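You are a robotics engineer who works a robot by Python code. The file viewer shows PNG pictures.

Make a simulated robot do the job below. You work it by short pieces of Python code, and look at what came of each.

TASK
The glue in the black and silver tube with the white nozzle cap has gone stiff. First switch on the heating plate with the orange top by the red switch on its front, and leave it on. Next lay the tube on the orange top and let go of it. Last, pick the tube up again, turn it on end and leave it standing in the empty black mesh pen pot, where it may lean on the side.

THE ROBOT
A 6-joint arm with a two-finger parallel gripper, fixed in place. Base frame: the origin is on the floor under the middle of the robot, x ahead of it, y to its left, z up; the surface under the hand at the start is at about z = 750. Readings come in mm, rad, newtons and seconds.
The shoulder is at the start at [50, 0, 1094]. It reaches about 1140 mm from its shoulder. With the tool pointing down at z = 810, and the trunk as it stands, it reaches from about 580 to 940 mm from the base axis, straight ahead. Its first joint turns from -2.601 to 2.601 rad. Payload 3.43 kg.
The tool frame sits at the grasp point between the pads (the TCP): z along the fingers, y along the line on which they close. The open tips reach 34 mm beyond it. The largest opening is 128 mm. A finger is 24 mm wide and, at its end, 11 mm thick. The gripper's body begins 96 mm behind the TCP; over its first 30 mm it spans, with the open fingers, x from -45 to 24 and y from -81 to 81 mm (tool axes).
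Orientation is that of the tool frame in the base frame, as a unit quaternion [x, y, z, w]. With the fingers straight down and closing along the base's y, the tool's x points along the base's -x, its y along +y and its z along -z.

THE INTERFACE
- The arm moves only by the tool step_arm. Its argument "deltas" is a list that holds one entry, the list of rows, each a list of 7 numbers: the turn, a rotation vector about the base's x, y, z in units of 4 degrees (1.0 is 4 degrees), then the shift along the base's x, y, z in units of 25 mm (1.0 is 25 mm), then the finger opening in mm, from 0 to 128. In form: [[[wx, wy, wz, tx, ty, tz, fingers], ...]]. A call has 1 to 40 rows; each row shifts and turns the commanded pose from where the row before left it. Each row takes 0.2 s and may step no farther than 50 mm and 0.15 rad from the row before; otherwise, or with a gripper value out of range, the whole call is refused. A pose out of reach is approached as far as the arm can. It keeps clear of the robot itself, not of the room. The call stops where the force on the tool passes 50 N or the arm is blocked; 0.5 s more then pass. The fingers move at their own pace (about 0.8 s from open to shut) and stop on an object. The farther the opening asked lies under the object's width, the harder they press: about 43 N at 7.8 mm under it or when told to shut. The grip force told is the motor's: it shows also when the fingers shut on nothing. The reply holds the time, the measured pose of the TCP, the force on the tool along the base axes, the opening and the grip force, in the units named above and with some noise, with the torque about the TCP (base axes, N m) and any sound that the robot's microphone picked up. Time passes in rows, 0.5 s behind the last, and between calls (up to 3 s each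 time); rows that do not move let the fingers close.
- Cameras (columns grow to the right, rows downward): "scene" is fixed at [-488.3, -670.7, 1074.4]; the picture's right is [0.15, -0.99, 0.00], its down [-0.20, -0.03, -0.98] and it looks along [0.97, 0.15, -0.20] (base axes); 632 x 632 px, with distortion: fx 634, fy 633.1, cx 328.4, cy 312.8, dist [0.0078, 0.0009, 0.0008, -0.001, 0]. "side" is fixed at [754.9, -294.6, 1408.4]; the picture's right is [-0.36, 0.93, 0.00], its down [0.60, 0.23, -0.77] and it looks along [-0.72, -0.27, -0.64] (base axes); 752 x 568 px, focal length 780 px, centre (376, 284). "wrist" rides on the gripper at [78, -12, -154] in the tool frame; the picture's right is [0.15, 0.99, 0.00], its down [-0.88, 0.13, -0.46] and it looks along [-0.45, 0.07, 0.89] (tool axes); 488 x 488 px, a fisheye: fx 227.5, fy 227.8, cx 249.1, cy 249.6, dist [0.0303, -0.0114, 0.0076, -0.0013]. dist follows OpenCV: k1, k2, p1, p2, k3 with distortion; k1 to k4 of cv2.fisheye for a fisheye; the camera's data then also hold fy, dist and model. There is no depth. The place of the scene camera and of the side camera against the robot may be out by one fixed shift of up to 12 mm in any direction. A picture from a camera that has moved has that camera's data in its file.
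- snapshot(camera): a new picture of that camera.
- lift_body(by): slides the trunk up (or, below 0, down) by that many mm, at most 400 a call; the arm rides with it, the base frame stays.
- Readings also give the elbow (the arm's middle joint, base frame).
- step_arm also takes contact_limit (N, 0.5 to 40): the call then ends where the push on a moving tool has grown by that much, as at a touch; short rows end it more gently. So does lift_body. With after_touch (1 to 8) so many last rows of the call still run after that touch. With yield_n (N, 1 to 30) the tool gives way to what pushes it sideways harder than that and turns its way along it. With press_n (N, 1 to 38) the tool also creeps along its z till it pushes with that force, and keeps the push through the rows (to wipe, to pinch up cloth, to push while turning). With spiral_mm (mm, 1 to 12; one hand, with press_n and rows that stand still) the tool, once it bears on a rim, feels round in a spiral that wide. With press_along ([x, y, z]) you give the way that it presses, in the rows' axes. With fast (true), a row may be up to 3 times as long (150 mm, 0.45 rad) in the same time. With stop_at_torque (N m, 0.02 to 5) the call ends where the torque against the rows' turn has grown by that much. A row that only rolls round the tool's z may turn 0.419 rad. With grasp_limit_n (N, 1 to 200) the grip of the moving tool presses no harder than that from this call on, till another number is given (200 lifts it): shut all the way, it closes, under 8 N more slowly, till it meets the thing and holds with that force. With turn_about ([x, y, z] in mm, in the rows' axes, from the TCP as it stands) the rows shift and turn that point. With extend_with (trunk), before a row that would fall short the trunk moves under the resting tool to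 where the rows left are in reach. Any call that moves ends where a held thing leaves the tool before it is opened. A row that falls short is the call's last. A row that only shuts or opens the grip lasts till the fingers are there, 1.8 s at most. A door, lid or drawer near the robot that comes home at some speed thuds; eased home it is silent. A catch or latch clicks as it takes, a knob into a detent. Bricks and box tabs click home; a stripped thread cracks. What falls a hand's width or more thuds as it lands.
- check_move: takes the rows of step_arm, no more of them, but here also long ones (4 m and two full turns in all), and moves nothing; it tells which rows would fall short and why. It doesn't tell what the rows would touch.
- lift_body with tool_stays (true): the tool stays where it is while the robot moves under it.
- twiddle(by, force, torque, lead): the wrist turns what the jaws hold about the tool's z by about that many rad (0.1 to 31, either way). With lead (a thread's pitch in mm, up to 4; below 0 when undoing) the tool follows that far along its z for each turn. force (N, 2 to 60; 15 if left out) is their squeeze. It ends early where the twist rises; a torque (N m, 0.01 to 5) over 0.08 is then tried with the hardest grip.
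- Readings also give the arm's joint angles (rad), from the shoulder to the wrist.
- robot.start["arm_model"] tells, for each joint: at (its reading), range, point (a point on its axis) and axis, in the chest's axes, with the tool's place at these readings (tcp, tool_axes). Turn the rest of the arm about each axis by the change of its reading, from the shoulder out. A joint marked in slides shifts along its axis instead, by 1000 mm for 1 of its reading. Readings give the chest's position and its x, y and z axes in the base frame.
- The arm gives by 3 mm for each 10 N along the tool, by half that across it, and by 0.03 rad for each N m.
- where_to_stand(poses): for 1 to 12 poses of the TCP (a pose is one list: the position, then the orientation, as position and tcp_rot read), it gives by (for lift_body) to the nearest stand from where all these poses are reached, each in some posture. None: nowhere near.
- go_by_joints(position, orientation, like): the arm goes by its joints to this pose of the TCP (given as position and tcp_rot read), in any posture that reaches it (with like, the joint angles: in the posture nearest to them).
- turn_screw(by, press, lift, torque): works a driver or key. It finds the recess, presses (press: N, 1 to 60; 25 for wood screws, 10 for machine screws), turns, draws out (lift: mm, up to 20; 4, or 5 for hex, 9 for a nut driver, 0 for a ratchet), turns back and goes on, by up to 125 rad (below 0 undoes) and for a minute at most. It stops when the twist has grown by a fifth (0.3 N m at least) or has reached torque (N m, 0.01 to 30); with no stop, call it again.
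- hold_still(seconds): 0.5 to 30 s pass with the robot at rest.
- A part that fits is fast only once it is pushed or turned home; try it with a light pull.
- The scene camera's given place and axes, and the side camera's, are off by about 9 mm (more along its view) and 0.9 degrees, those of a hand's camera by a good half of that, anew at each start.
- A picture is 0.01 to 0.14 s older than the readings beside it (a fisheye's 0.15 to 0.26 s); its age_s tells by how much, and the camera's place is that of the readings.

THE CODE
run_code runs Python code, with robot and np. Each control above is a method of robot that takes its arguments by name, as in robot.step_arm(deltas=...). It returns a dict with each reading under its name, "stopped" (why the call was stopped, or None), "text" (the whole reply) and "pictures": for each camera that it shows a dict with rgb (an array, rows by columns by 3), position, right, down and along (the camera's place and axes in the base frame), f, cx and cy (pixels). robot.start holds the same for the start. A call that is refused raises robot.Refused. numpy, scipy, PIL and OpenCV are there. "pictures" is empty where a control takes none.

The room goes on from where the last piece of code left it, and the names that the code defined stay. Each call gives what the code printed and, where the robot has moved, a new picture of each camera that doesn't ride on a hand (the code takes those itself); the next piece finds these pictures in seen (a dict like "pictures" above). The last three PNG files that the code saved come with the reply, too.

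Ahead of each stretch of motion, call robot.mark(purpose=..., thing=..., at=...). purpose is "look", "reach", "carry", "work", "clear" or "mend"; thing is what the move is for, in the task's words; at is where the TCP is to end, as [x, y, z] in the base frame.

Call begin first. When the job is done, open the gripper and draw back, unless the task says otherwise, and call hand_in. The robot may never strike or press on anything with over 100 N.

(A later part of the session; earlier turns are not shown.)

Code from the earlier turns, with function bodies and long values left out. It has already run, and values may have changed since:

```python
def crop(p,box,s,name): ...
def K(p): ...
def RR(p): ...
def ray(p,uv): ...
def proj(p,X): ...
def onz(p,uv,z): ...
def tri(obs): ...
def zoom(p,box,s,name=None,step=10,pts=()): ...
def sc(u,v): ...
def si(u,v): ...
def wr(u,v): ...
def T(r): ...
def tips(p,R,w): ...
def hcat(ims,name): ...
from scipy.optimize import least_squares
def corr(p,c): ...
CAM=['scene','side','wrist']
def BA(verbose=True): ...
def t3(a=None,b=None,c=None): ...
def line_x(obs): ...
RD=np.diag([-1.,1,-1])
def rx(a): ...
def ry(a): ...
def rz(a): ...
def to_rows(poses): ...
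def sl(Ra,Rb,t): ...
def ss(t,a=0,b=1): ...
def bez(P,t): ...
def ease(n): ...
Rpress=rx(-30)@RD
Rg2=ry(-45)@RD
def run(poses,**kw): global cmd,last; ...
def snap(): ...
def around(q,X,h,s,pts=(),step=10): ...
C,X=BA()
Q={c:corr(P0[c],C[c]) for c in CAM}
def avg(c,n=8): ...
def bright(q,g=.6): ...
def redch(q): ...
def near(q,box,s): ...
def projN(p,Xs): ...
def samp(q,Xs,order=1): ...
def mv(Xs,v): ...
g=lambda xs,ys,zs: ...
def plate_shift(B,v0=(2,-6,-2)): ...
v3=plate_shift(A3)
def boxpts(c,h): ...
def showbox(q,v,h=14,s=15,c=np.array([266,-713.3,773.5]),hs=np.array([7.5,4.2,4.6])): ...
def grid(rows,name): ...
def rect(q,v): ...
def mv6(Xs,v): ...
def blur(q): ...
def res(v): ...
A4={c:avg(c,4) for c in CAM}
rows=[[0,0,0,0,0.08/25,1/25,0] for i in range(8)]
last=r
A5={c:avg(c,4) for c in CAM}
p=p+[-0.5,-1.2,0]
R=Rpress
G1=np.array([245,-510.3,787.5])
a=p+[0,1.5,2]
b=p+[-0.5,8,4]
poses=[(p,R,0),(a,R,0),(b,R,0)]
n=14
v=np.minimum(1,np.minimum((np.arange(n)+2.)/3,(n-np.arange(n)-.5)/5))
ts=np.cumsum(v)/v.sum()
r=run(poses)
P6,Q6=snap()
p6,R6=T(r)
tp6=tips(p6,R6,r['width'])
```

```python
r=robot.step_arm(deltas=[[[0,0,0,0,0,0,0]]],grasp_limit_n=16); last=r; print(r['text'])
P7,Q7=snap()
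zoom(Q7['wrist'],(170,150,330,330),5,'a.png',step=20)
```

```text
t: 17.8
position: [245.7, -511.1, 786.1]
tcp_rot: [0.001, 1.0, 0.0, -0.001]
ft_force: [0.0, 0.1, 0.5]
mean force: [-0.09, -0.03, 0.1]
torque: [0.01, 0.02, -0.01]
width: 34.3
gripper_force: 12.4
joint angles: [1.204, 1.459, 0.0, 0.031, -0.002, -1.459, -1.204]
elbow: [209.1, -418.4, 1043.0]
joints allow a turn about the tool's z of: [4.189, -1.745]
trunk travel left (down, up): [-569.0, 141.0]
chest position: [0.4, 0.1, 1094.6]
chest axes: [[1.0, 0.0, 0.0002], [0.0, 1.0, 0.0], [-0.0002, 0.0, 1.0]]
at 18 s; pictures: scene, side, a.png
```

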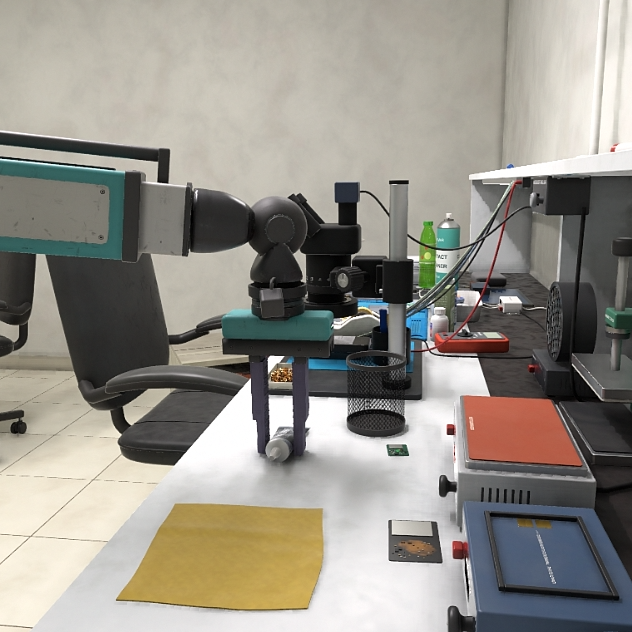

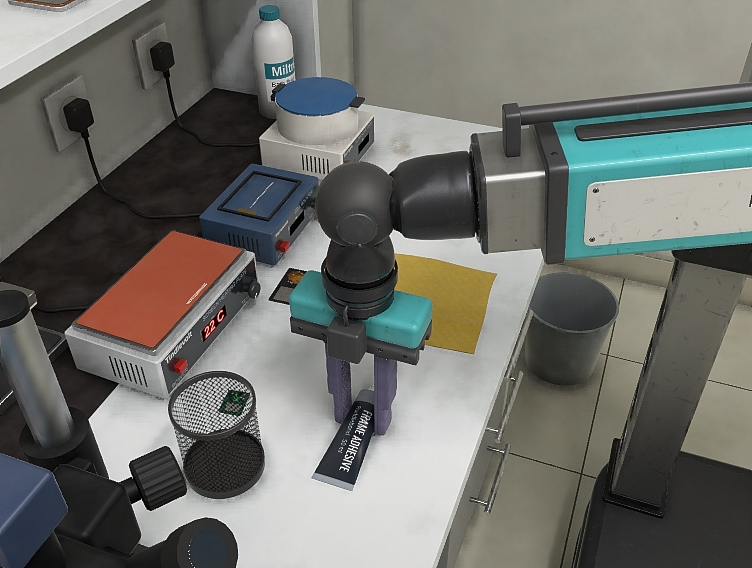

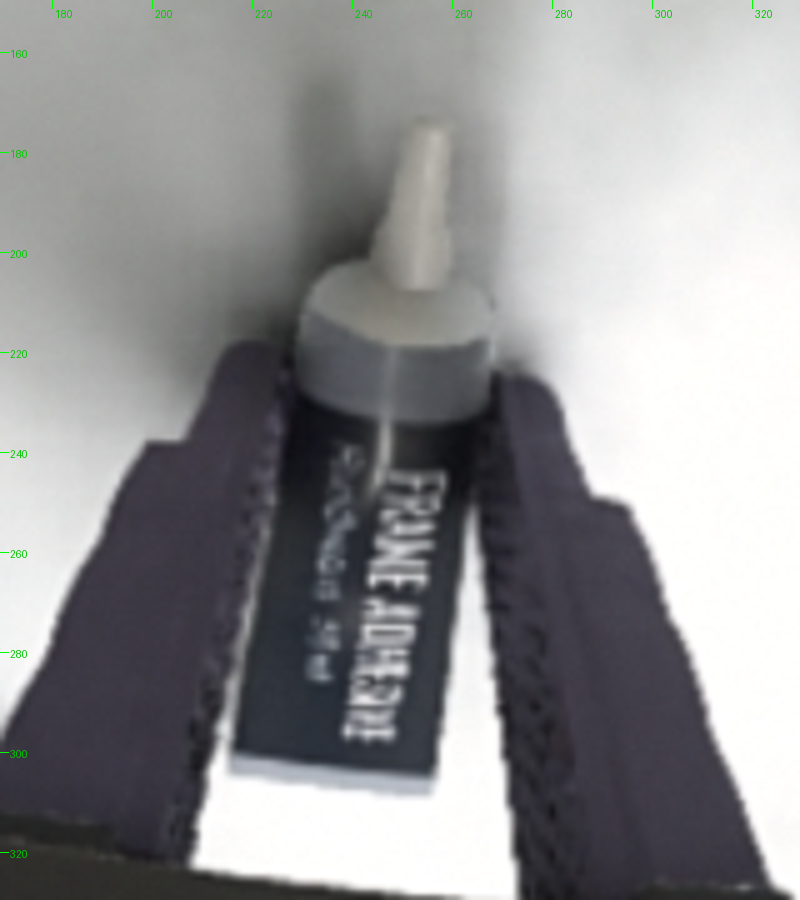

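```python
p,R=T(last); pg=p.copy(); R=RD
H1=np.array([176,-774,pg[2]+70.9])
robot.mark(purpose='carry',thing='glue tube onto the orange top',at=[float(v) for v in H1])
n=16
v=np.minimum(1,np.minimum((np.arange(n)+.6)/4,(n-np.arange(n)-.3)/4)); ts=np.r_[0,np.cumsum(v)/v.sum()]
poses=[(bez([p,p+[0,0,55],[165,-540,900],[176,-700,905],[176,-774,905],H1+[0,0,10]],t),R,0) for t in ts]
for q in poses:
    cr=q[0]+[86,0,-37]; d=np.hypot(348-cr[0],max(0,abs(cr[1]+623)-22))-41
    print(q[0],round(d),round(np.linalg.norm(q[0]+[0,0,246]-np.array([50,0,1094]))))
r=run(poses)
P8,Q8=snap(); p8,R8=T(r); tp8=tips(p8,R8,r['width'])
hcat([zoom(Q7['wrist'],(170,150,330,330),4,step=20),zoom(Q8['wrist'],(170,150,330,330),4,step=20)],'a.png')
hcat([around(Q8['scene'],H1-[-15,0,30],75,4,tp8),around(Q8['side'],H1-[-15,0,30],100,3,tp8)],'b.png')
```

```text
[ 245.7 -511.1  786.1] 50 551
[ 245.58 -511.14  789.46] 50 550
[ 244.24 -511.76  798.43] 50 550
[ 239.5  -514.66  812.81] 48 550
[ 229.64 -523.33  831.74] 43 554
[ 216.88 -539.93  850.59] 35 565
[ 204.5  -563.61  866.5 ] 28 585
[ 193.96 -593.17  879.08] 27 611
[ 185.96 -626.72  888.19] 35 643
[ 180.6  -661.86  893.81] 42 676
[ 177.54 -695.97  896.02] 58 709
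[ 176.2  -726.39  894.87] 77 739
[ 175.88 -750.71  890.33] 95 762
[ 175.94 -766.04  882.93] 108 777
[ 175.99 -772.23  875.4 ] 113 783
[ 176.   -773.85  869.63] 114 784
[ 176. -774.  867.] 114 784
t: 21.4
position: [177.1, -775.0, 868.9]
tcp_rot: [-0.001, 1.0, 0.001, -0.001]
ft_force: [-0.1, -0.3, -1.2]
torque: [0.02, 0.01, -0.01]
width: 34.3
gripper_force: 12.7
joint angles: [1.408, 1.597, 0.0, 0.265, -0.002, -1.6, -1.41]
elbow: [161.5, -676.1, 1114.0]
joints allow a turn about the tool's z of: [4.363, -1.571]
trunk travel left (down, up): [-569.0, 141.0]
chest position: [0.4, 0.0, 1094.6]
chest axes: [[1.0, 0.0, 0.0002], [0.0, 1.0, 0.0001], [-0.0002, -0.0001, 1.0]]
at 21 s; pictures: scene, side, a.png, b.png
```

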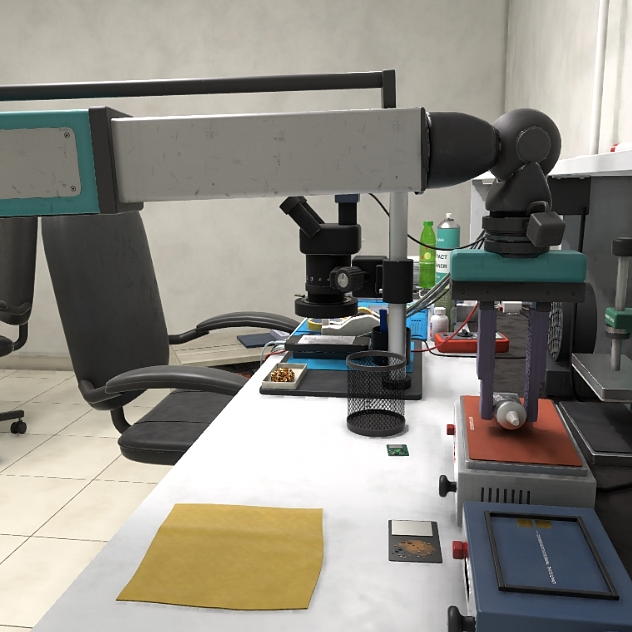

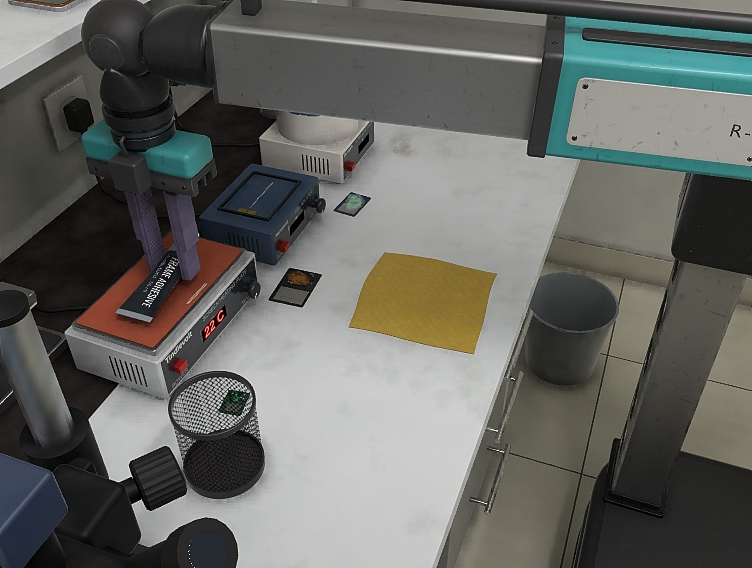

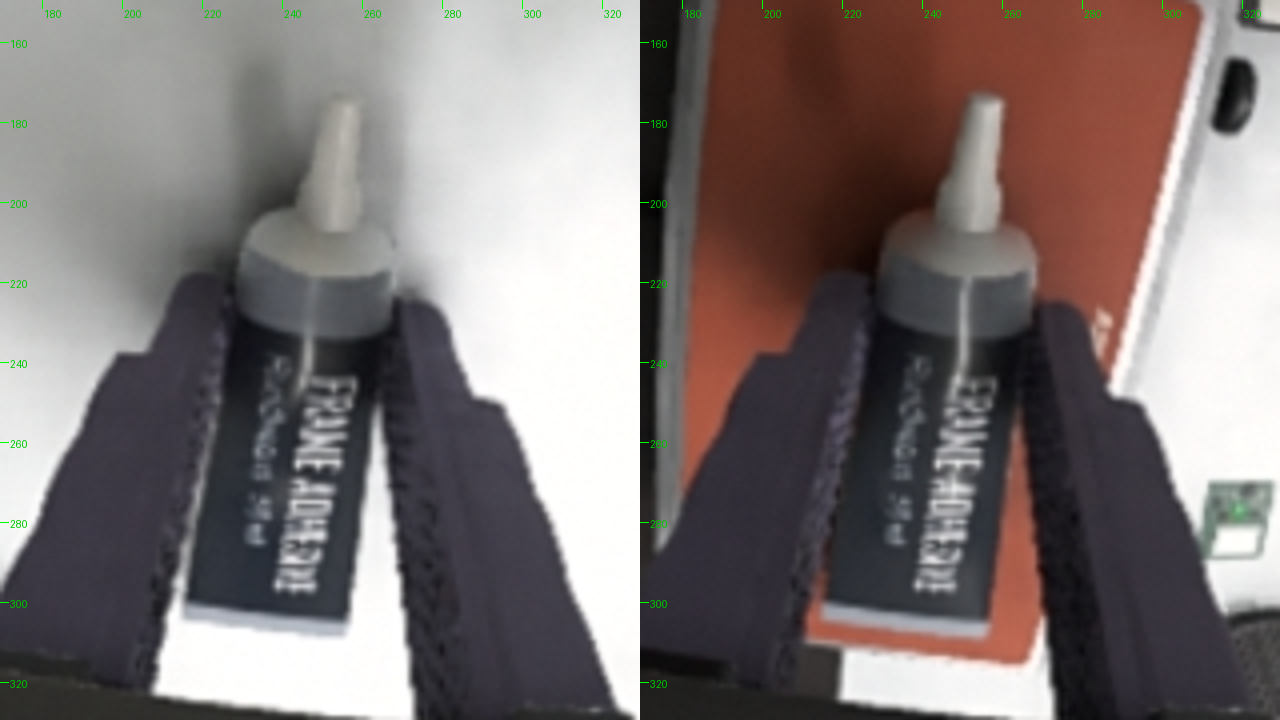

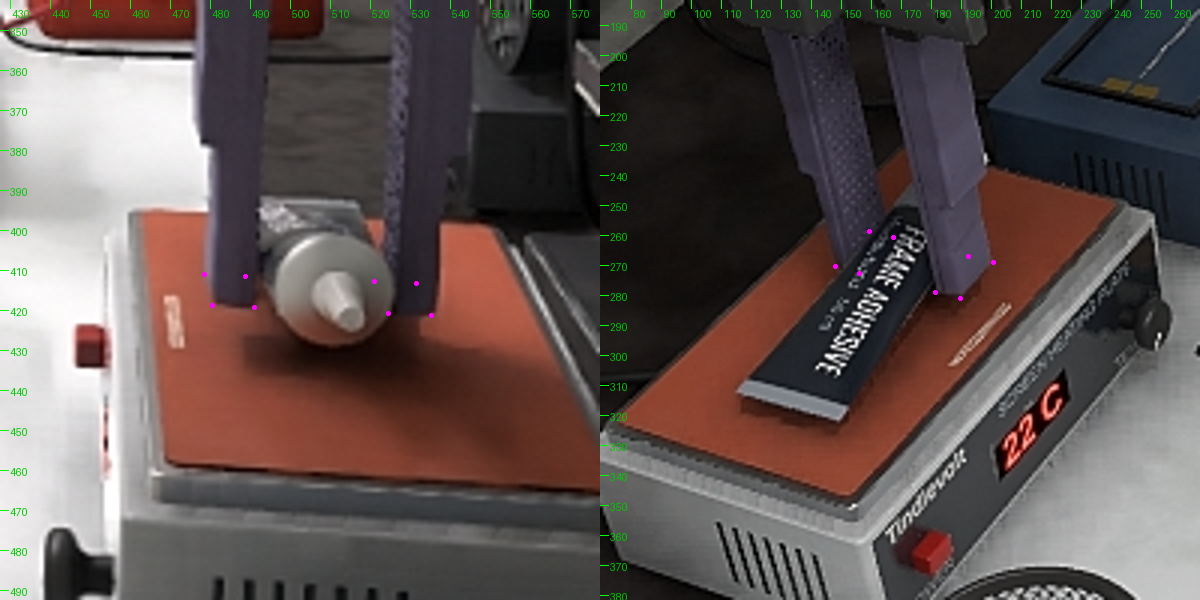

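```python
rows=[[0,0,0,0,0,-d/25,0] for d in [4,3.5,2.5,1.5,1.2,1.2,1.2,1.2]]
r=robot.step_arm(deltas=[rows],contact_limit=2.5); last=r; print(r['text'])
P9,Q9=snap(); p9,R9=T(r); tp9=tips(p9,R9,r['width'])
hcat([around(Q9['scene'],H1-[-15,0,30],75,4,tp9),zoom(Q9['wrist'],(170,150,330,330),3.3,step=20)],'b.png')
```

```text
t: 23.0
position: [175.2, -775.5, 856.4]
tcp_rot: [-0.001, 1.0, 0.0, -0.001]
ft_force: [0.3, 0.3, 0.6]
torque: [-0.01, 0.01, 0.01]
width: 34.3
gripper_force: 12.5
joint angles: [1.408, 1.583, 0.0, 0.265, -0.002, -1.587, -1.41]
elbow: [161.5, -675.8, 1102.2]
joints allow a turn about the tool's z of: [4.363, -1.571]
trunk travel left (down, up): [-569.0, 141.0]
chest position: [0.4, 0.1, 1094.6]
chest axes: [[1.0, 0.0, 0.0002], [0.0, 1.0, 0.0], [-0.0002, 0.0, 1.0]]
stopped in row 6: the force on the tool changed by as much as was asked; the commanded pose now lies on the row's line, as far along as the tool got
at 23 s; pictures: scene, side, b.png
```

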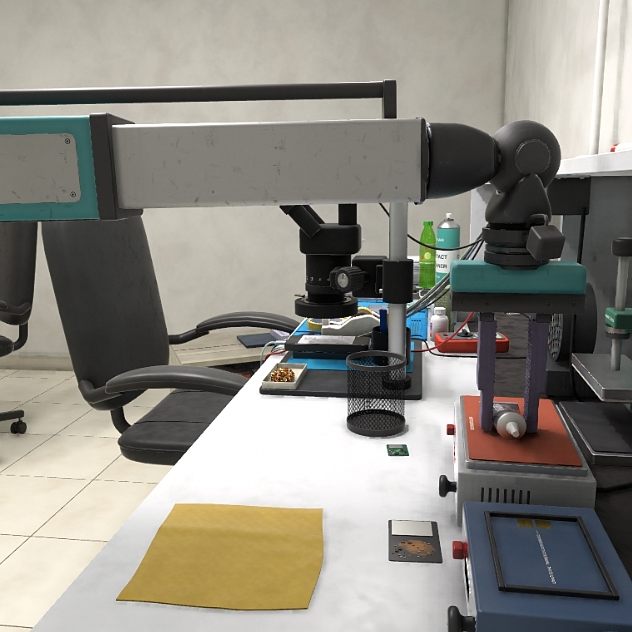

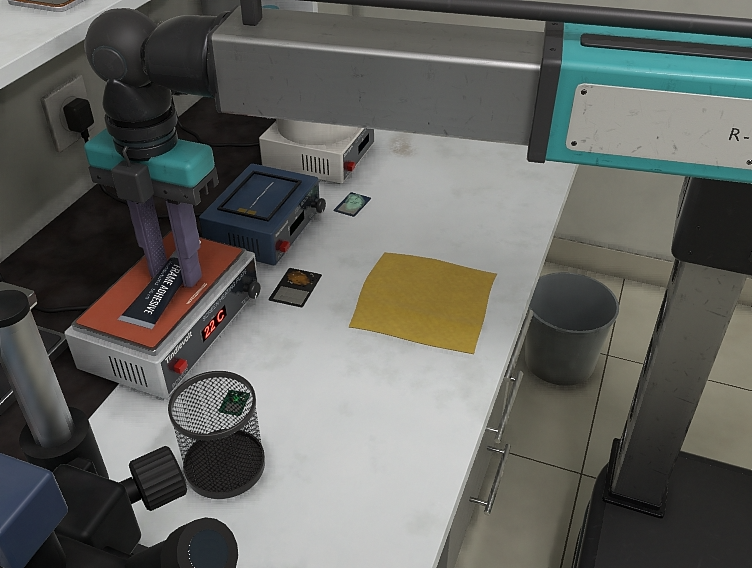

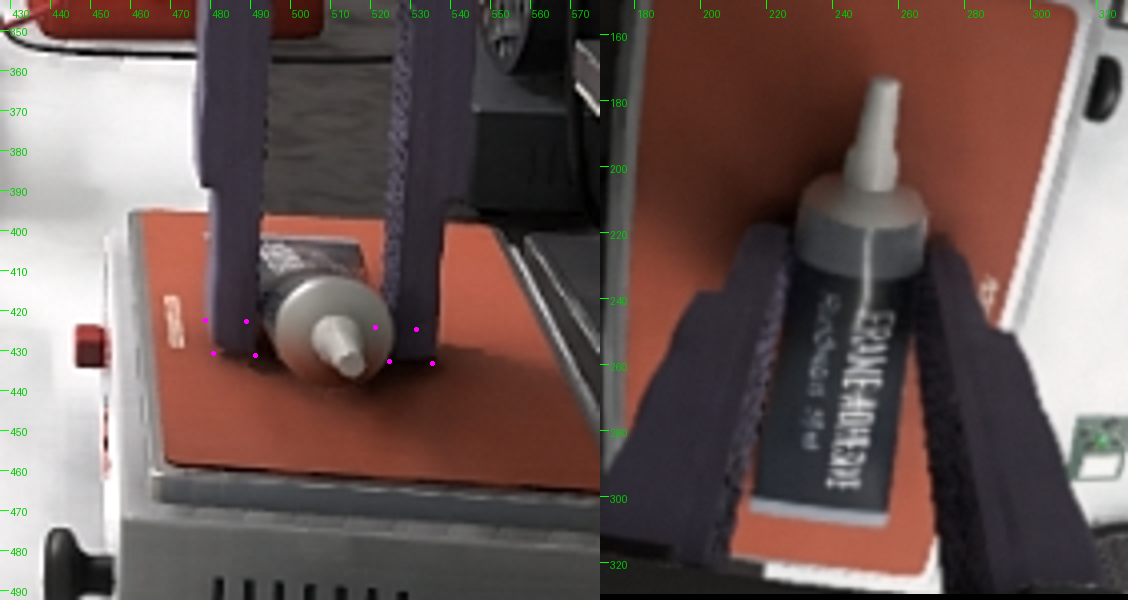

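```python
p,R=T(last); R=RD
G2=np.array([141.5,-775.5,856.8]); pre2=G2+[-10,0,42]
robot.mark(purpose='clear',thing='glue tube on the orange top',at=[float(v) for v in pre2])
poses=[(p,R,0),(p,R,62)]
for t in ease(11)[1:]:
    poses.append((bez([p,p+[0,0,35],pre2+[15,0,0],pre2],t),sl(RD,Rg2,0.5*t+0.5*ss(t,0.05,1)),62))
for q in poses: print(q[0],round(min(x[2] for x in tips(q[0],q[1],62)),1))
r=run(poses)
P10,Q10=snap(); p10,R10=T(r); tp10=tips(p10,R10,r['width'])
sh=p9-pg; tube=[X[k]+sh for k in ['nozzle','crimpL','crimpR']]
zoom(Q10['wrist'],(150,130,350,350),4.5,'a.png',step=20,pts=tube)
hcat([around(Q10['scene'],H1-[-15,0,30],60,5,tube),around(Q10['side'],H1-[-15,0,30],60,5,tube)],'b.png')
```

```text
[ 175.2 -775.5  856.4] 822.4
[ 175.2 -775.5  856.4] 822.4
[ 175.13 -775.5   859.32] 825.2
[ 174.42 -775.5   865.87] 831.4
[ 171.88 -775.5   874.79] 839.7
[ 167.38 -775.5   882.72] 847.0
[ 161.57 -775.5   888.78] 852.7
[ 154.9  -775.5   893.18] 857.4
[ 147.84 -775.5   896.16] 861.1
[ 140.85 -775.5   897.93] 863.9
[ 135.41 -775.5   898.64] 865.5
[ 132.43 -775.5   898.79] 866.1
[ 131.5 -775.5  898.8] 866.3
t: 26.2
position: [132.3, -774.3, 898.5]
tcp_rot: [-0.003, 0.924, 0.001, 0.383]
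ft_force: [-0.6, 0.2, -0.9]
torque: [0.0, 0.04, -0.01]
width: 62.0
gripper_force: 0.1
joint angles: [1.688, 1.545, 0.0, 0.262, 0.778, -1.637, -1.677]
elbow: [-31.2, -673.6, 1075.0]
joints allow a turn about the tool's z of: [4.538, -1.222]
trunk travel left (down, up): [-569.0, 141.0]
chest position: [0.3, 0.1, 1094.6]
chest axes: [[1.0, 0.0, 0.0002], [0.0, 1.0, 0.0], [-0.0002, 0.0, 1.0]]
at 26 s; pictures: scene, side, a.png, b.png
```

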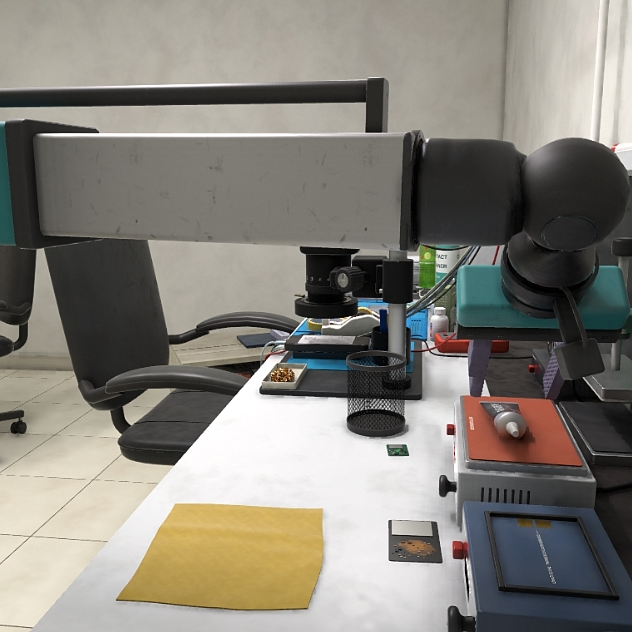

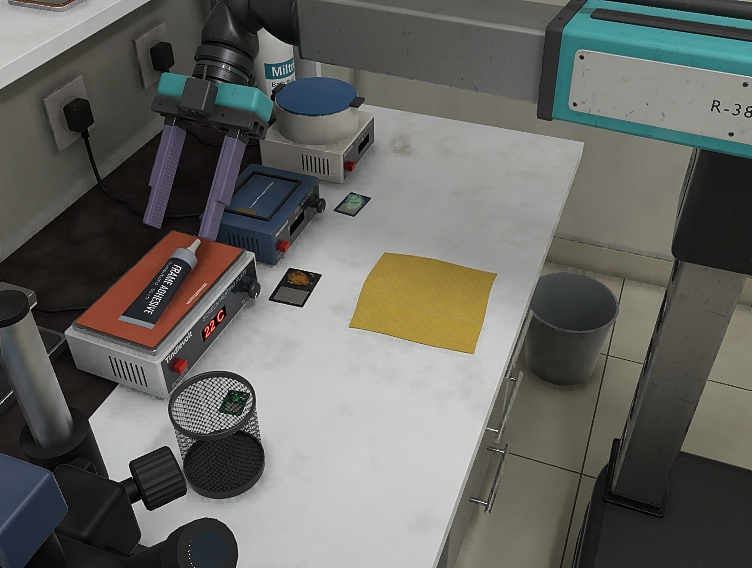

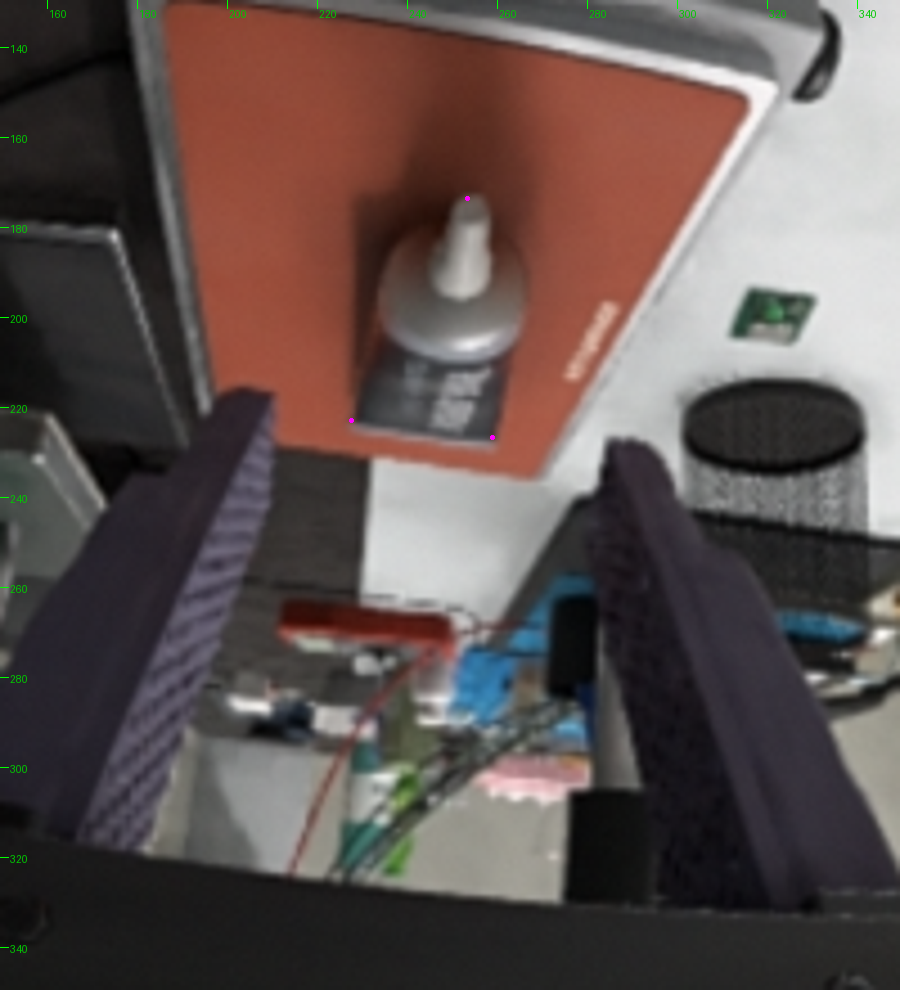

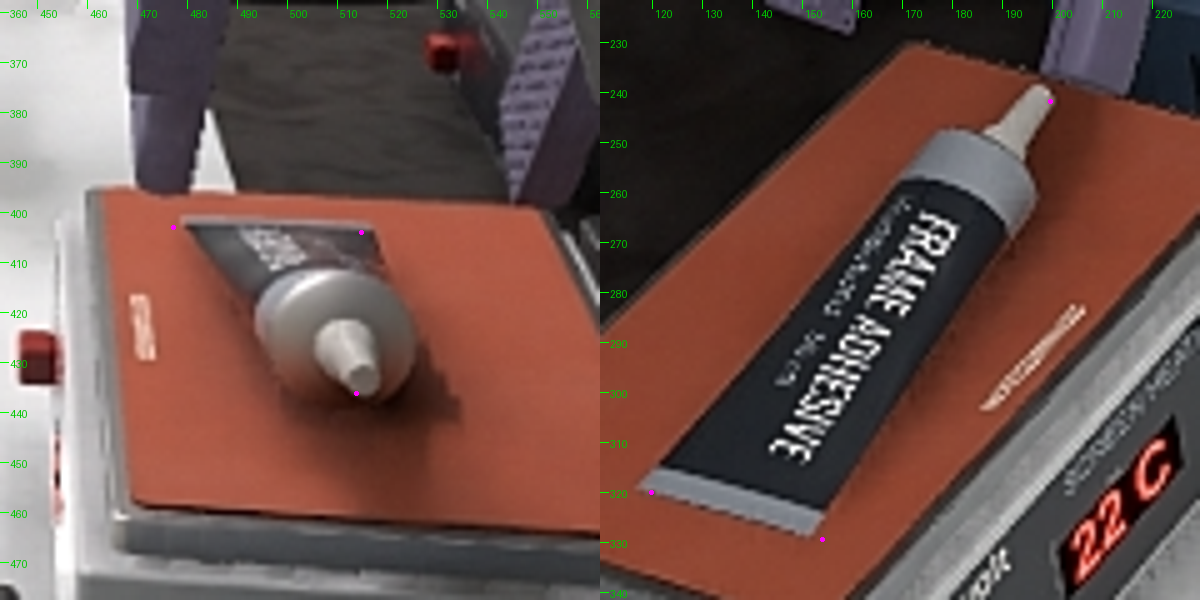

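```python
r=robot.hold_still(seconds=2); print(r['text'])
nz=tri([(Q10['scene'],(515,433.3)),(Q10['side'],(197.8,239.8)),(Q10['wrist'],(253.7,176))]); print('nozzle',nz)
cL=tri([(Q10['scene'],(478.5,400.7)),(Q10['side'],(151.5,328.3)),(Q10['wrist'],(259,228))]); print(cL)
cR=tri([(Q10['scene'],(516.5,402)),(Q10['side'],(117,319)),(Q10['wrist'],(227.5,224))]); print(cR)
robot.mark(purpose='reach',thing='glue tube on the orange top',at=[float(v) for v in G2])
p,R=T(r); p=(p+pre2)/2
poses=[(bez([p,G2+[-3,0,15],G2],t),Rg2,62 if t<.5 else 54) for t in ease(6)]
r=run(poses)
P11,Q11=snap(); p11,R11=T(r); tp11=tips(p11,R11,r['width']); print(np.array(tp11))
zoom(Q11['wrist'],(150,150,350,350),4.5,'a.png',step=20)
hcat([around(Q11['scene'],H1-[-15,0,30],60,5),around(Q11['side'],H1-[0,0,30],60,5)],'b.png')
```

```text
t: 28.2
position: [132.5, -774.4, 898.5]
tcp_rot: [-0.001, 0.924, -0.001, 0.382]
ft_force: [-1.3, 0.3, -0.8]
mean force: [0.0, -0.1, -0.06]
torque: [0.01, -0.03, -0.05]
width: 62.0
gripper_force: 0.0
joint angles: [1.688, 1.545, 0.0, 0.262, 0.778, -1.637, -1.677]
elbow: [-31.2, -673.6, 1075.0]
trunk travel left (down, up): [-569.0, 141.0]
chest position: [0.3, 0.1, 1094.6]
chest axes: [[1.0, 0.0, 0.0002], [0.0, 1.0, 0.0], [-0.0002, 0.0, 1.0]]
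nozzle (array([ 120.19, -775.57,  838.49]), [array([-0.3,  0.1]), array([0.8, 0.2]), array([-1.5,  0.5])])
(array([ 260.99, -752.74,  821.44]), [array([-0.5,  0.3]), array([0.8, 0.1]), array([-1. ,  0.4])])
(array([ 261.87, -797.34,  821.51]), [array([-0.7,  0.2]), array([0.7, 0.2]), array([-1.1,  0.4])])
t: 30.2
position: [141.9, -774.9, 859.7]
tcp_rot: [-0.003, 0.924, 0.001, 0.383]
ft_force: [-0.3, 0.4, 0.5]
torque: [0.03, -0.02, -0.01]
width: 52.6
gripper_force: 0.1
joint angles: [1.677, 1.494, 0.0, 0.262, 0.778, -1.593, -1.703]
elbow: [-21.6, -676.2, 1041.6]
joints allow a turn about the tool's z of: [4.712, -1.222]
trunk travel left (down, up): [-569.0, 141.0]
chest position: [0.4, 0.1, 1094.6]
chest axes: [[1.0, 0.0, 0.0002], [0.0, 1.0, 0.0], [-0.0002, 0.0, 1.0]]
[[ 157.31 -748.52  827.17]
 [ 174.27 -748.4   844.15]
 [ 157.24 -737.52  827.16]
 [ 174.2  -737.4   844.14]
 [ 157.64 -801.12  827.19]
 [ 174.6  -801.    844.17]
 [ 157.71 -812.12  827.2 ]
 [ 174.67 -812.    844.18]]
at 30 s; pictures: scene, side, a.png, b.png
```

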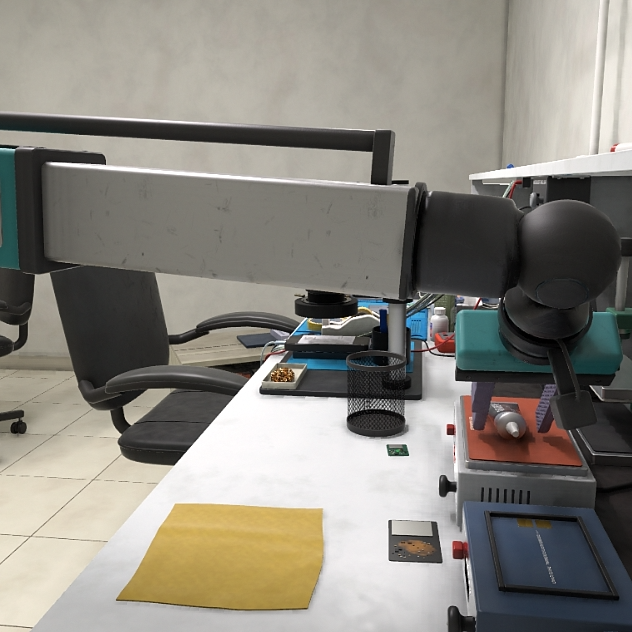

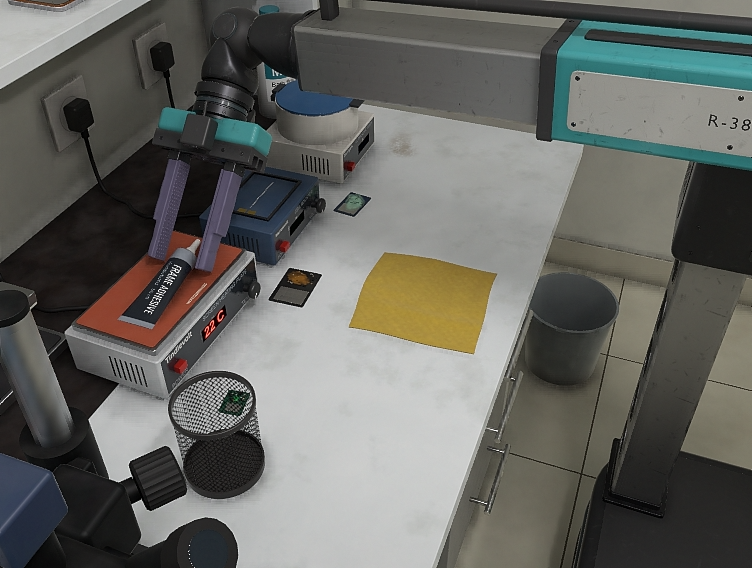

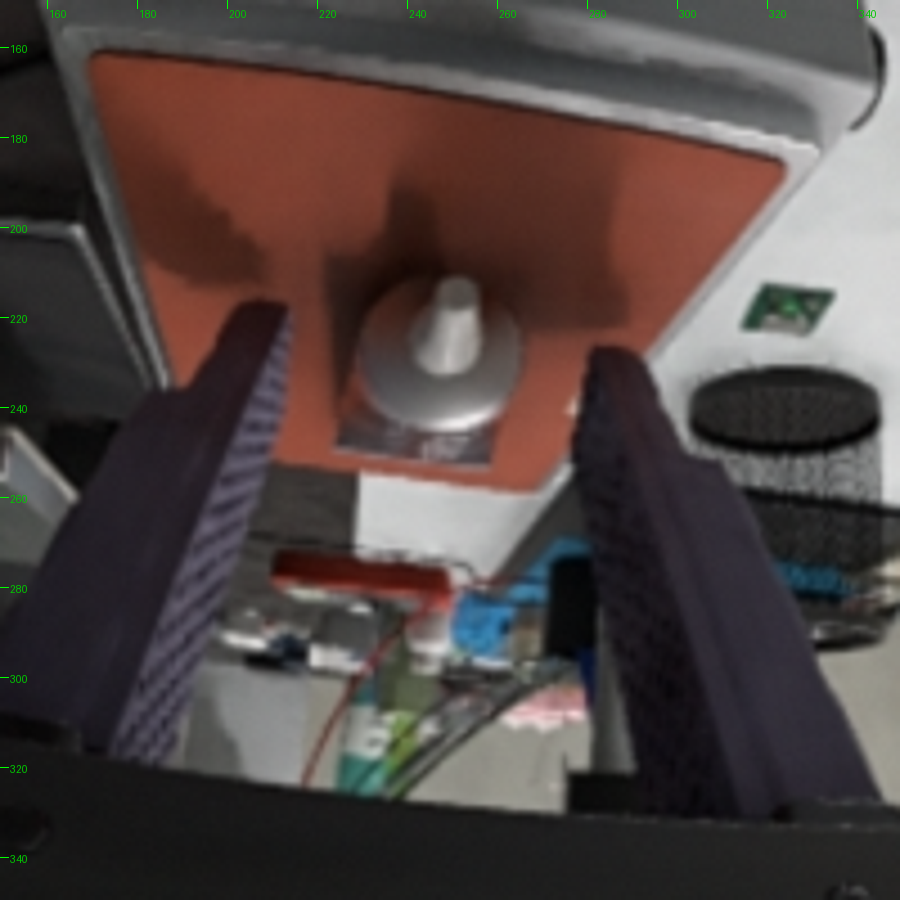

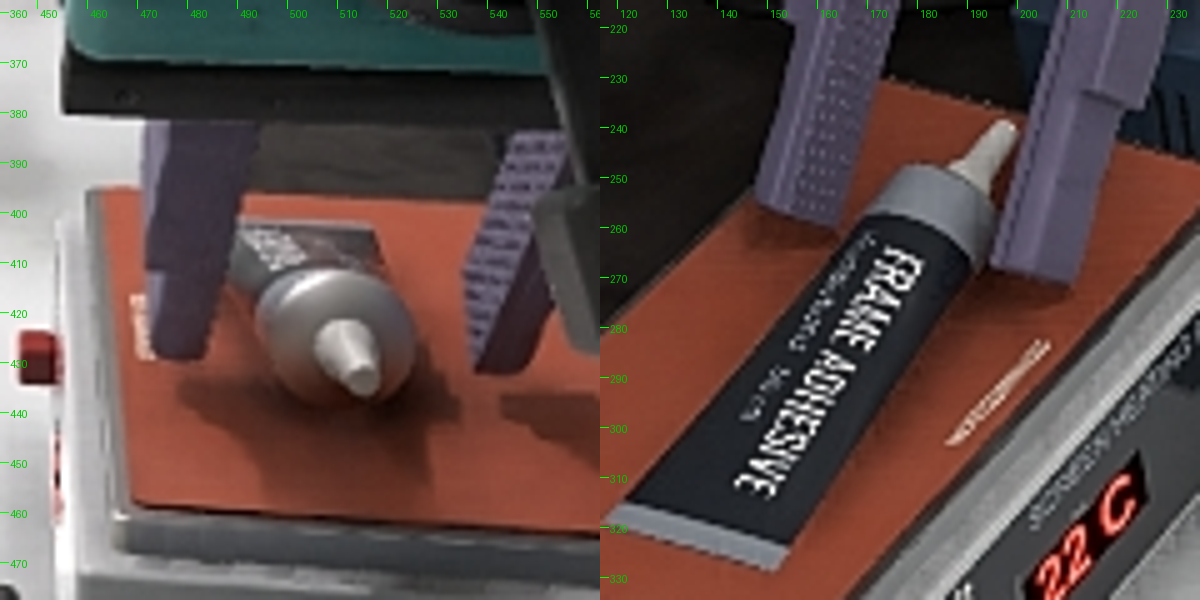

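```python
r=robot.step_arm(deltas=[[[0,0,0,2/25,0,-3/25,46],[0,0,0,0,0,0,0]]],grasp_limit_n=25); last=r; print(r['text'])
P12,Q12=snap(); p12,R12=T(r); tp12=tips(p12,R12,r['width']); print(np.array(tp12)[[0,1]])
# pot rim fit: outer edge of the rim's top
rim={'wrist':[(202.3,257),(258.3,260),(230,283),(232,233.5)],'side':[(167.6,408),(255.2,397),(219,370.3)],'scene':[(345.8,357.5),(406,358.5),(377,350)]}
def rres(v): return [np.linalg.norm(onz(Q[c],uv,v[2])[:2]-v[:2])-v[3] for c in rim for uv in rim[c]]
s=least_squares(rres,[348,-623,845,41]); pot=s.x; print(pot,np.round(s.fun,1))
def ring(z,rad): return [[pot[0]+rad*np.cos(a),pot[1]+rad*np.sin(a),z] for a in np.linspace(0,2*np.pi,24,endpoint=False)]
pts=ring(pot[2],pot[3])+ring(749.3,pot[3])
pc=np.array([pot[0],pot[1],800])
hcat([around(Q12['scene'],pc,50,5,pts),around(Q12['side'],pc,72,3.5,pts),around(Q['wrist'],pc,42,6,pts)],'a.png')
hcat([zoom(Q12['wrist'],(190,180,310,300),5,step=20),around(Q12['side'],H1-[0,0,30],60,5)],'b.png')
```

```text
t: 31.5
position: [144.1, -774.5, 856.3]
tcp_rot: [-0.003, 0.924, 0.001, 0.383]
ft_force: [0.7, 0.2, 0.7]
torque: [-0.02, 0.03, -0.01]
width: 31.8
gripper_force: 23.7
joint angles: [1.674, 1.489, 0.0, 0.262, 0.78, -1.588, -1.703]
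elbow: [-22.1, -674.2, 1037.4]
joints allow a turn about the tool's z of: [4.712, -1.222]
trunk travel left (down, up): [-569.0, 141.0]
chest position: [0.3, 0.1, 1094.6]
chest axes: [[1.0, 0.0, 0.0002], [0.0, 1.0, 0.0], [-0.0002, 0.0, 1.0]]
[[ 159.57 -758.52  823.77]
 [ 176.53 -758.4   840.75]]
[ 348.75 -622.63  847.18   41.03] [-0.  -0.3 -0.6  1.2  0.3 -0.2 -1.1  0.3 -0.2  0.5]
at 32 s; pictures: scene, side, a.png, b.png
```

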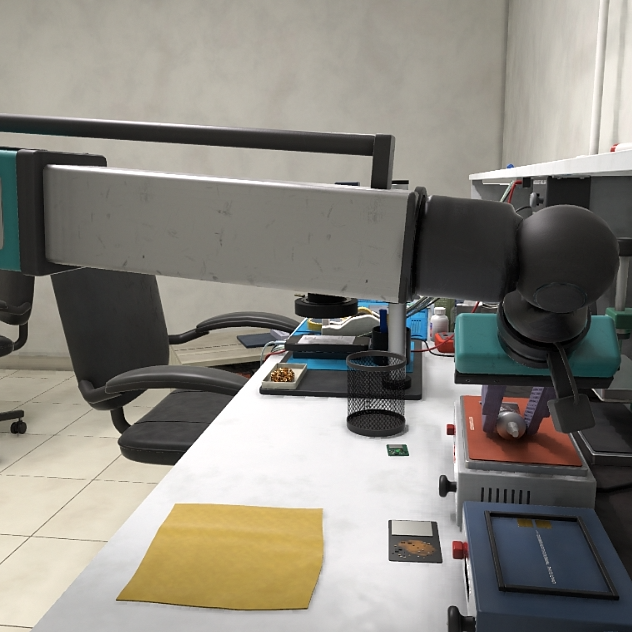

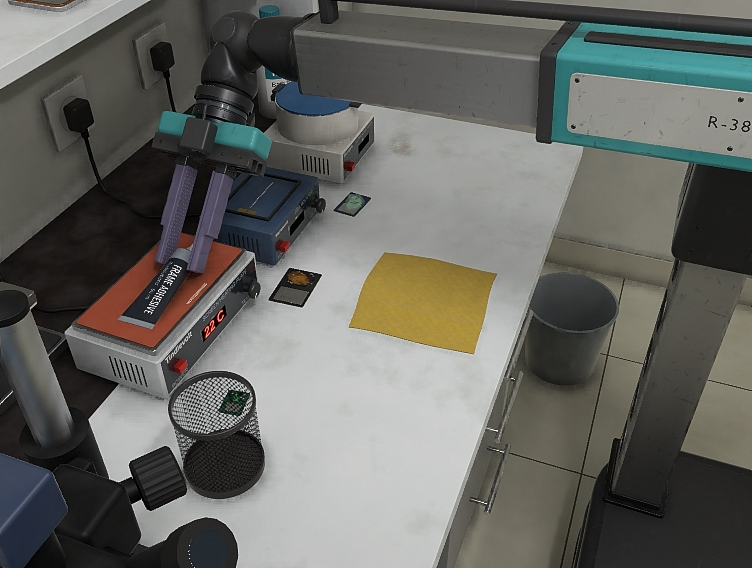

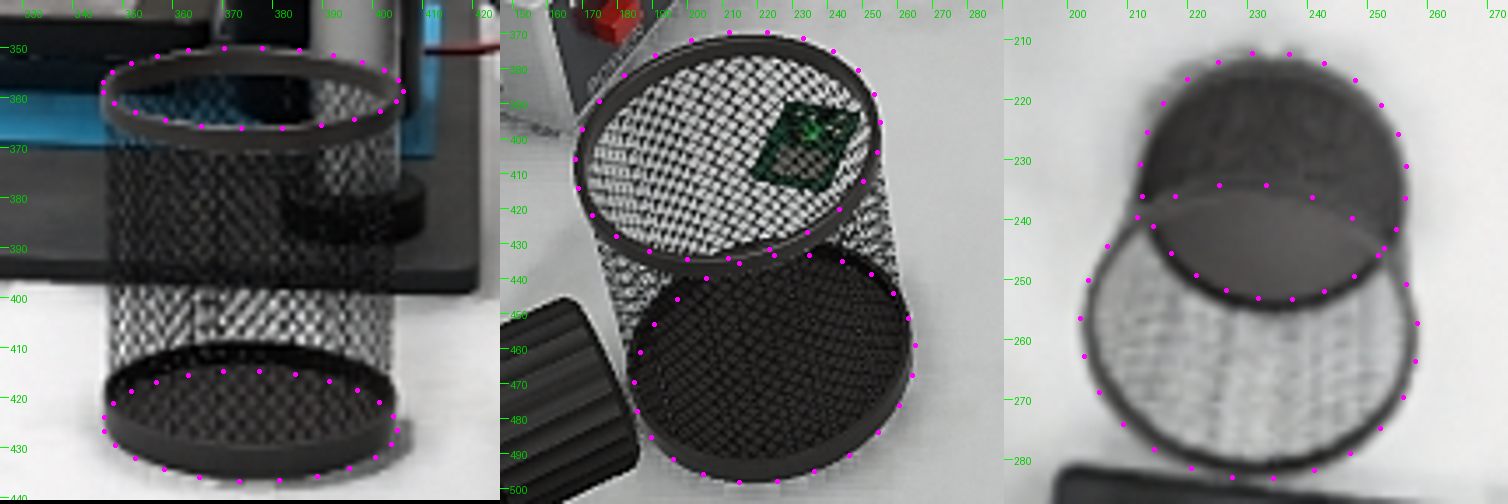

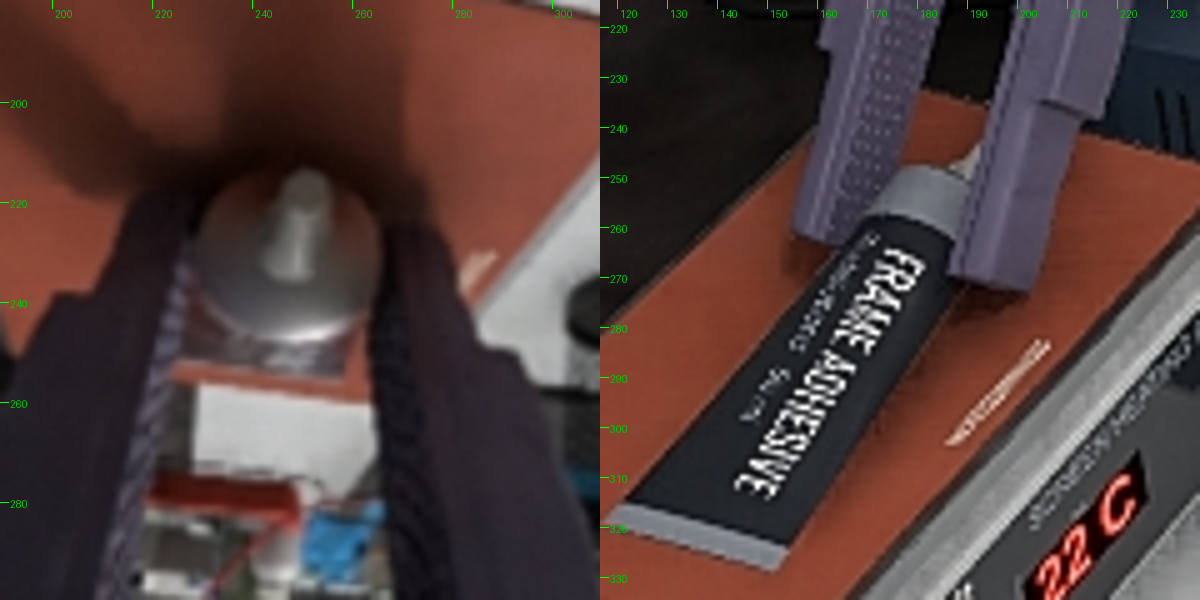

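```python
loc=lambda Xw: R12.T@(np.array(Xw,float)-p12)
yc=p12[1]
cr_t=loc([261.4,yc+.3,820.8]); nz_t=loc([120.2,yc-.2,838.3]); cL_t=loc([261.4,yc+22.4,820.8]); cR_t=loc([261.4,yc-21.8,820.8]); shb_t=loc([150.5,yc,820])
print(cr_t,nz_t)
Rpot=rz(90)@ry(35)@RD
print('axis',Rpot@(nz_t-cr_t))
crimp_goal=np.array([348.7,-625.7,866])
Pabove=crimp_goal-Rpot@cr_t; print(Pabove)
n=22
v=np.minimum(1,np.minimum((np.arange(n)+.6)/4,(n-np.arange(n)-.3)/4)); ts=np.r_[0,np.cumsum(v)/v.sum()]
ps=p12+[0,0,-1.5]
poses=[(bez([ps,ps+[0,0,60],[200,-700,975],[320,-620,1005],Pabove],t),sl(Rg2,Rpot,0.6*np.clip((t-.05)/.95,0,1)+0.4*ss(t,.05,1)),0) for t in ts]
body=np.array([[x,y,z] for x in(-45,24) for y in(-81,81) for z in(-96,-150)]+[[x,y,z] for x in (60,105) for y in(-35,12) for z in(-135,-185)],float)
for p,R,w in poses:
    B=p+body@R.T; W=p-246*R[:,2]; cs=p+np.array([cL_t,cR_t,shb_t])@R.T
    print(p,'crimp',(p+R@cr_t),'low',round(cs[:,2].min()),'body miny,maxz,maxx',round(B[:,1].min()),round(B[:,2].max()),round(B[:,0].max()),'W',np.round(W),round(np.linalg.norm(W-[50,0,1094])))
rows=to_rows(poses); print(max(np.linalg.norm(r_[:3])*4 for r_ in rows))
print(robot.check_move(deltas=[rows+[[0,0,0,0,0,-1.2,0]]*4])['text'])
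```

```text
[-57.79  -0.42 108.07] [29.63 -0.04 -4.19]
axis [ -0.38  -7.22 142.1 ]
[ 348.28 -611.05  987.67]
[ 144.1 -774.5  854.8] crimp [ 261.38 -774.92  819.24] low 818 body miny,maxz,maxx -856 993 108 W [ -30. -774. 1029.] 781
[ 144.12 -774.47  856.77] crimp [ 261.4  -774.89  821.21] low 820 body miny,maxz,maxx -855 995 108 W [ -30. -774. 1031.] 781
[ 144.4  -774.1   862.01] crimp [ 261.69 -774.53  826.45] low 826 body miny,maxz,maxx -855 1000 108 W [ -30. -774. 1036.] 780
[ 145.55 -772.66  870.51] crimp [ 262.43 -771.95  833.67] low 833 body miny,maxz,maxx -854 1010 112 W [ -26. -773. 1046.] 778
[ 148.54 -769.03  882.18] crimp [ 263.77 -764.46  840.71] low 840 body miny,maxz,maxx -852 1027 122 W [ -16. -770. 1065.] 774
[ 153.75 -763.02  894.91] crimp [ 266.33 -753.86  847.37] low 845 body miny,maxz,maxx -848 1047 137 W [  -2. -764. 1085.] 766
[ 160.89 -755.19  907.3 ] crimp [ 269.81 -741.43  852.82] low 850 body miny,maxz,maxx -840 1066 156 W [  16. -756. 1106.] 757
[ 169.87 -745.8   919.23] crimp [ 273.98 -727.78  857.14] low 853 body miny,maxz,maxx -829 1083 177 W [  38. -744. 1127.] 745
[ 180.56 -735.15  930.59] crimp [ 278.69 -713.5   860.44] low 855 body miny,maxz,maxx -816 1099 200 W [  63. -729. 1146.] 731
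[ 192.79 -723.5   941.29] crimp [ 283.79 -699.16  862.9 ] low 857 body miny,maxz,maxx -801 1113 225 W [  89. -711. 1164.] 716
[ 206.36 -711.15  951.23] crimp [ 289.2  -685.27  864.7 ] low 858 body miny,maxz,maxx -791 1124 250 W [ 118. -691. 1180.] 699
[ 221.04 -698.37  960.3 ] crimp [ 294.89 -672.27  866.04] low 859 body miny,maxz,maxx -779 1137 276 W [ 147. -668. 1193.] 682
[ 236.56 -685.44  968.41] crimp [ 300.85 -660.5   867.1 ] low 861 body miny,maxz,maxx -764 1154 301 W [ 177. -644. 1203.] 665
[ 252.62 -672.66  975.48] crimp [ 307.07 -650.2   868.  ] low 862 body miny,maxz,maxx -747 1170 325 W [ 206. -618. 1211.] 648
[ 268.86 -660.3   981.4 ] crimp [ 313.54 -641.55  868.83] low 863 body miny,maxz,maxx -728 1184 347 W [ 234. -592. 1215.] 632
[ 284.93 -648.67  986.1 ] crimp [ 320.2  -634.61  869.57] low 864 body miny,maxz,maxx -708 1195 367 W [ 261. -567. 1217.] 617
[ 300.41 -638.04  989.49] crimp [ 326.91 -629.39  870.15] low 866 body miny,maxz,maxx -688 1203 385 W [ 284. -542. 1216.] 603
[ 314.85 -628.71  991.49] crimp [ 333.44 -625.88  870.39] low 867 body miny,maxz,maxx -668 1206 400 W [ 305. -520. 1212.] 591
[ 327.77 -620.98  992.02] crimp [ 339.47 -624.03  870.07] low 868 body miny,maxz,maxx -650 1207 413 W [ 322. -501. 1207.] 581
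[ 337.93 -615.51  991.15] crimp [ 344.22 -623.77  869.03] low 868 body miny,maxz,maxx -635 1205 421 W [ 336. -485. 1200.] 573
[ 344.   -612.67  989.64] crimp [ 346.95 -624.46  867.69] low 867 body miny,maxz,maxx -626 1203 426 W [ 343. -476. 1194.] 568
[ 347.14 -611.43  988.31] crimp [ 348.27 -625.28  866.55] low 866 body miny,maxz,maxx -621 1200 429 W [ 347. -472. 1191.] 566
[ 348.28 -611.05  987.67] crimp [ 348.7 -625.7  866. ] low 866 body miny,maxz,maxx -620 1199 429 W [ 348. -470. 1189.] 565
7.8924153497127305
every row is in reach
at 32 s; pictures: scene, side
```

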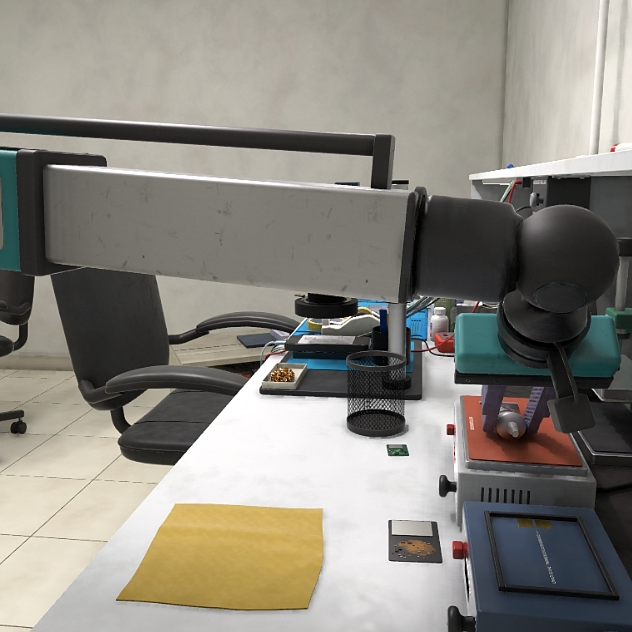

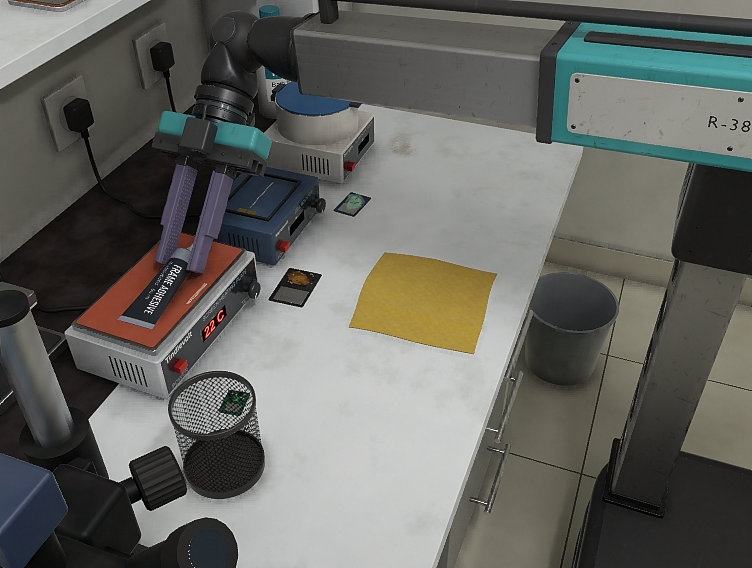

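```python
robot.mark(purpose='carry',thing='glue tube into the black mesh pen pot',at=[float(Pabove[0]),float(Pabove[1]),874.])
poses=[(bez([ps,ps+[0,20,60],[195,-690,985],[315,-620,1030],Pabove],t),sl(Rg2,Rpot,0.6*np.clip((t-.05)/.95,0,1)+0.4*ss(t,.05,1)),0) for t in ts]
r=run(poses)
P13,Q13=snap(); p13,R13=T(r); tp13=tips(p13,R13,r['width'])
tube=[p13+R13@x for x in (nz_t,cL_t,cR_t)]; print(np.array(tube))
pts=ring(pot[2],pot[3])
zoom(Q13['wrist'],(170,150,330,330),5,'a.png',step=20,pts=tube+pts)
pc=np.array([pot[0],pot[1],900])
hcat([around(Q13['scene'],pc,90,3.6,tube),around(Q13['side'],pc,130,2.5,tube)],'b.png')
```

```text
t: 36.3
position: [347.0, -611.6, 987.6]
tcp_rot: [0.675, -0.673, 0.213, 0.214]
ft_force: [-0.5, 0.1, -1.0]
torque: [-0.01, -0.01, -0.01]
width: 31.7
gripper_force: 23.9
joint angles: [1.005, 1.742, 0.0, 0.045, -0.335, -1.225, -2.548]
elbow: [293.9, -390.6, 1173.7]
joints allow a turn about the tool's z of: [5.411, -0.349]
trunk travel left (down, up): [-569.0, 141.0]
chest position: [0.4, 0.1, 1094.6]
chest axes: [[1.0, 0.0, 0.0002], [0.0, 1.0, 0.0], [-0.0002, 0.0, 1.0]]
[[ 347.14 -633.41 1008.08]
 [ 325.09 -626.59  865.88]
 [ 369.29 -626.56  866.05]]
at 36 s; pictures: scene, side, a.png, b.png
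```

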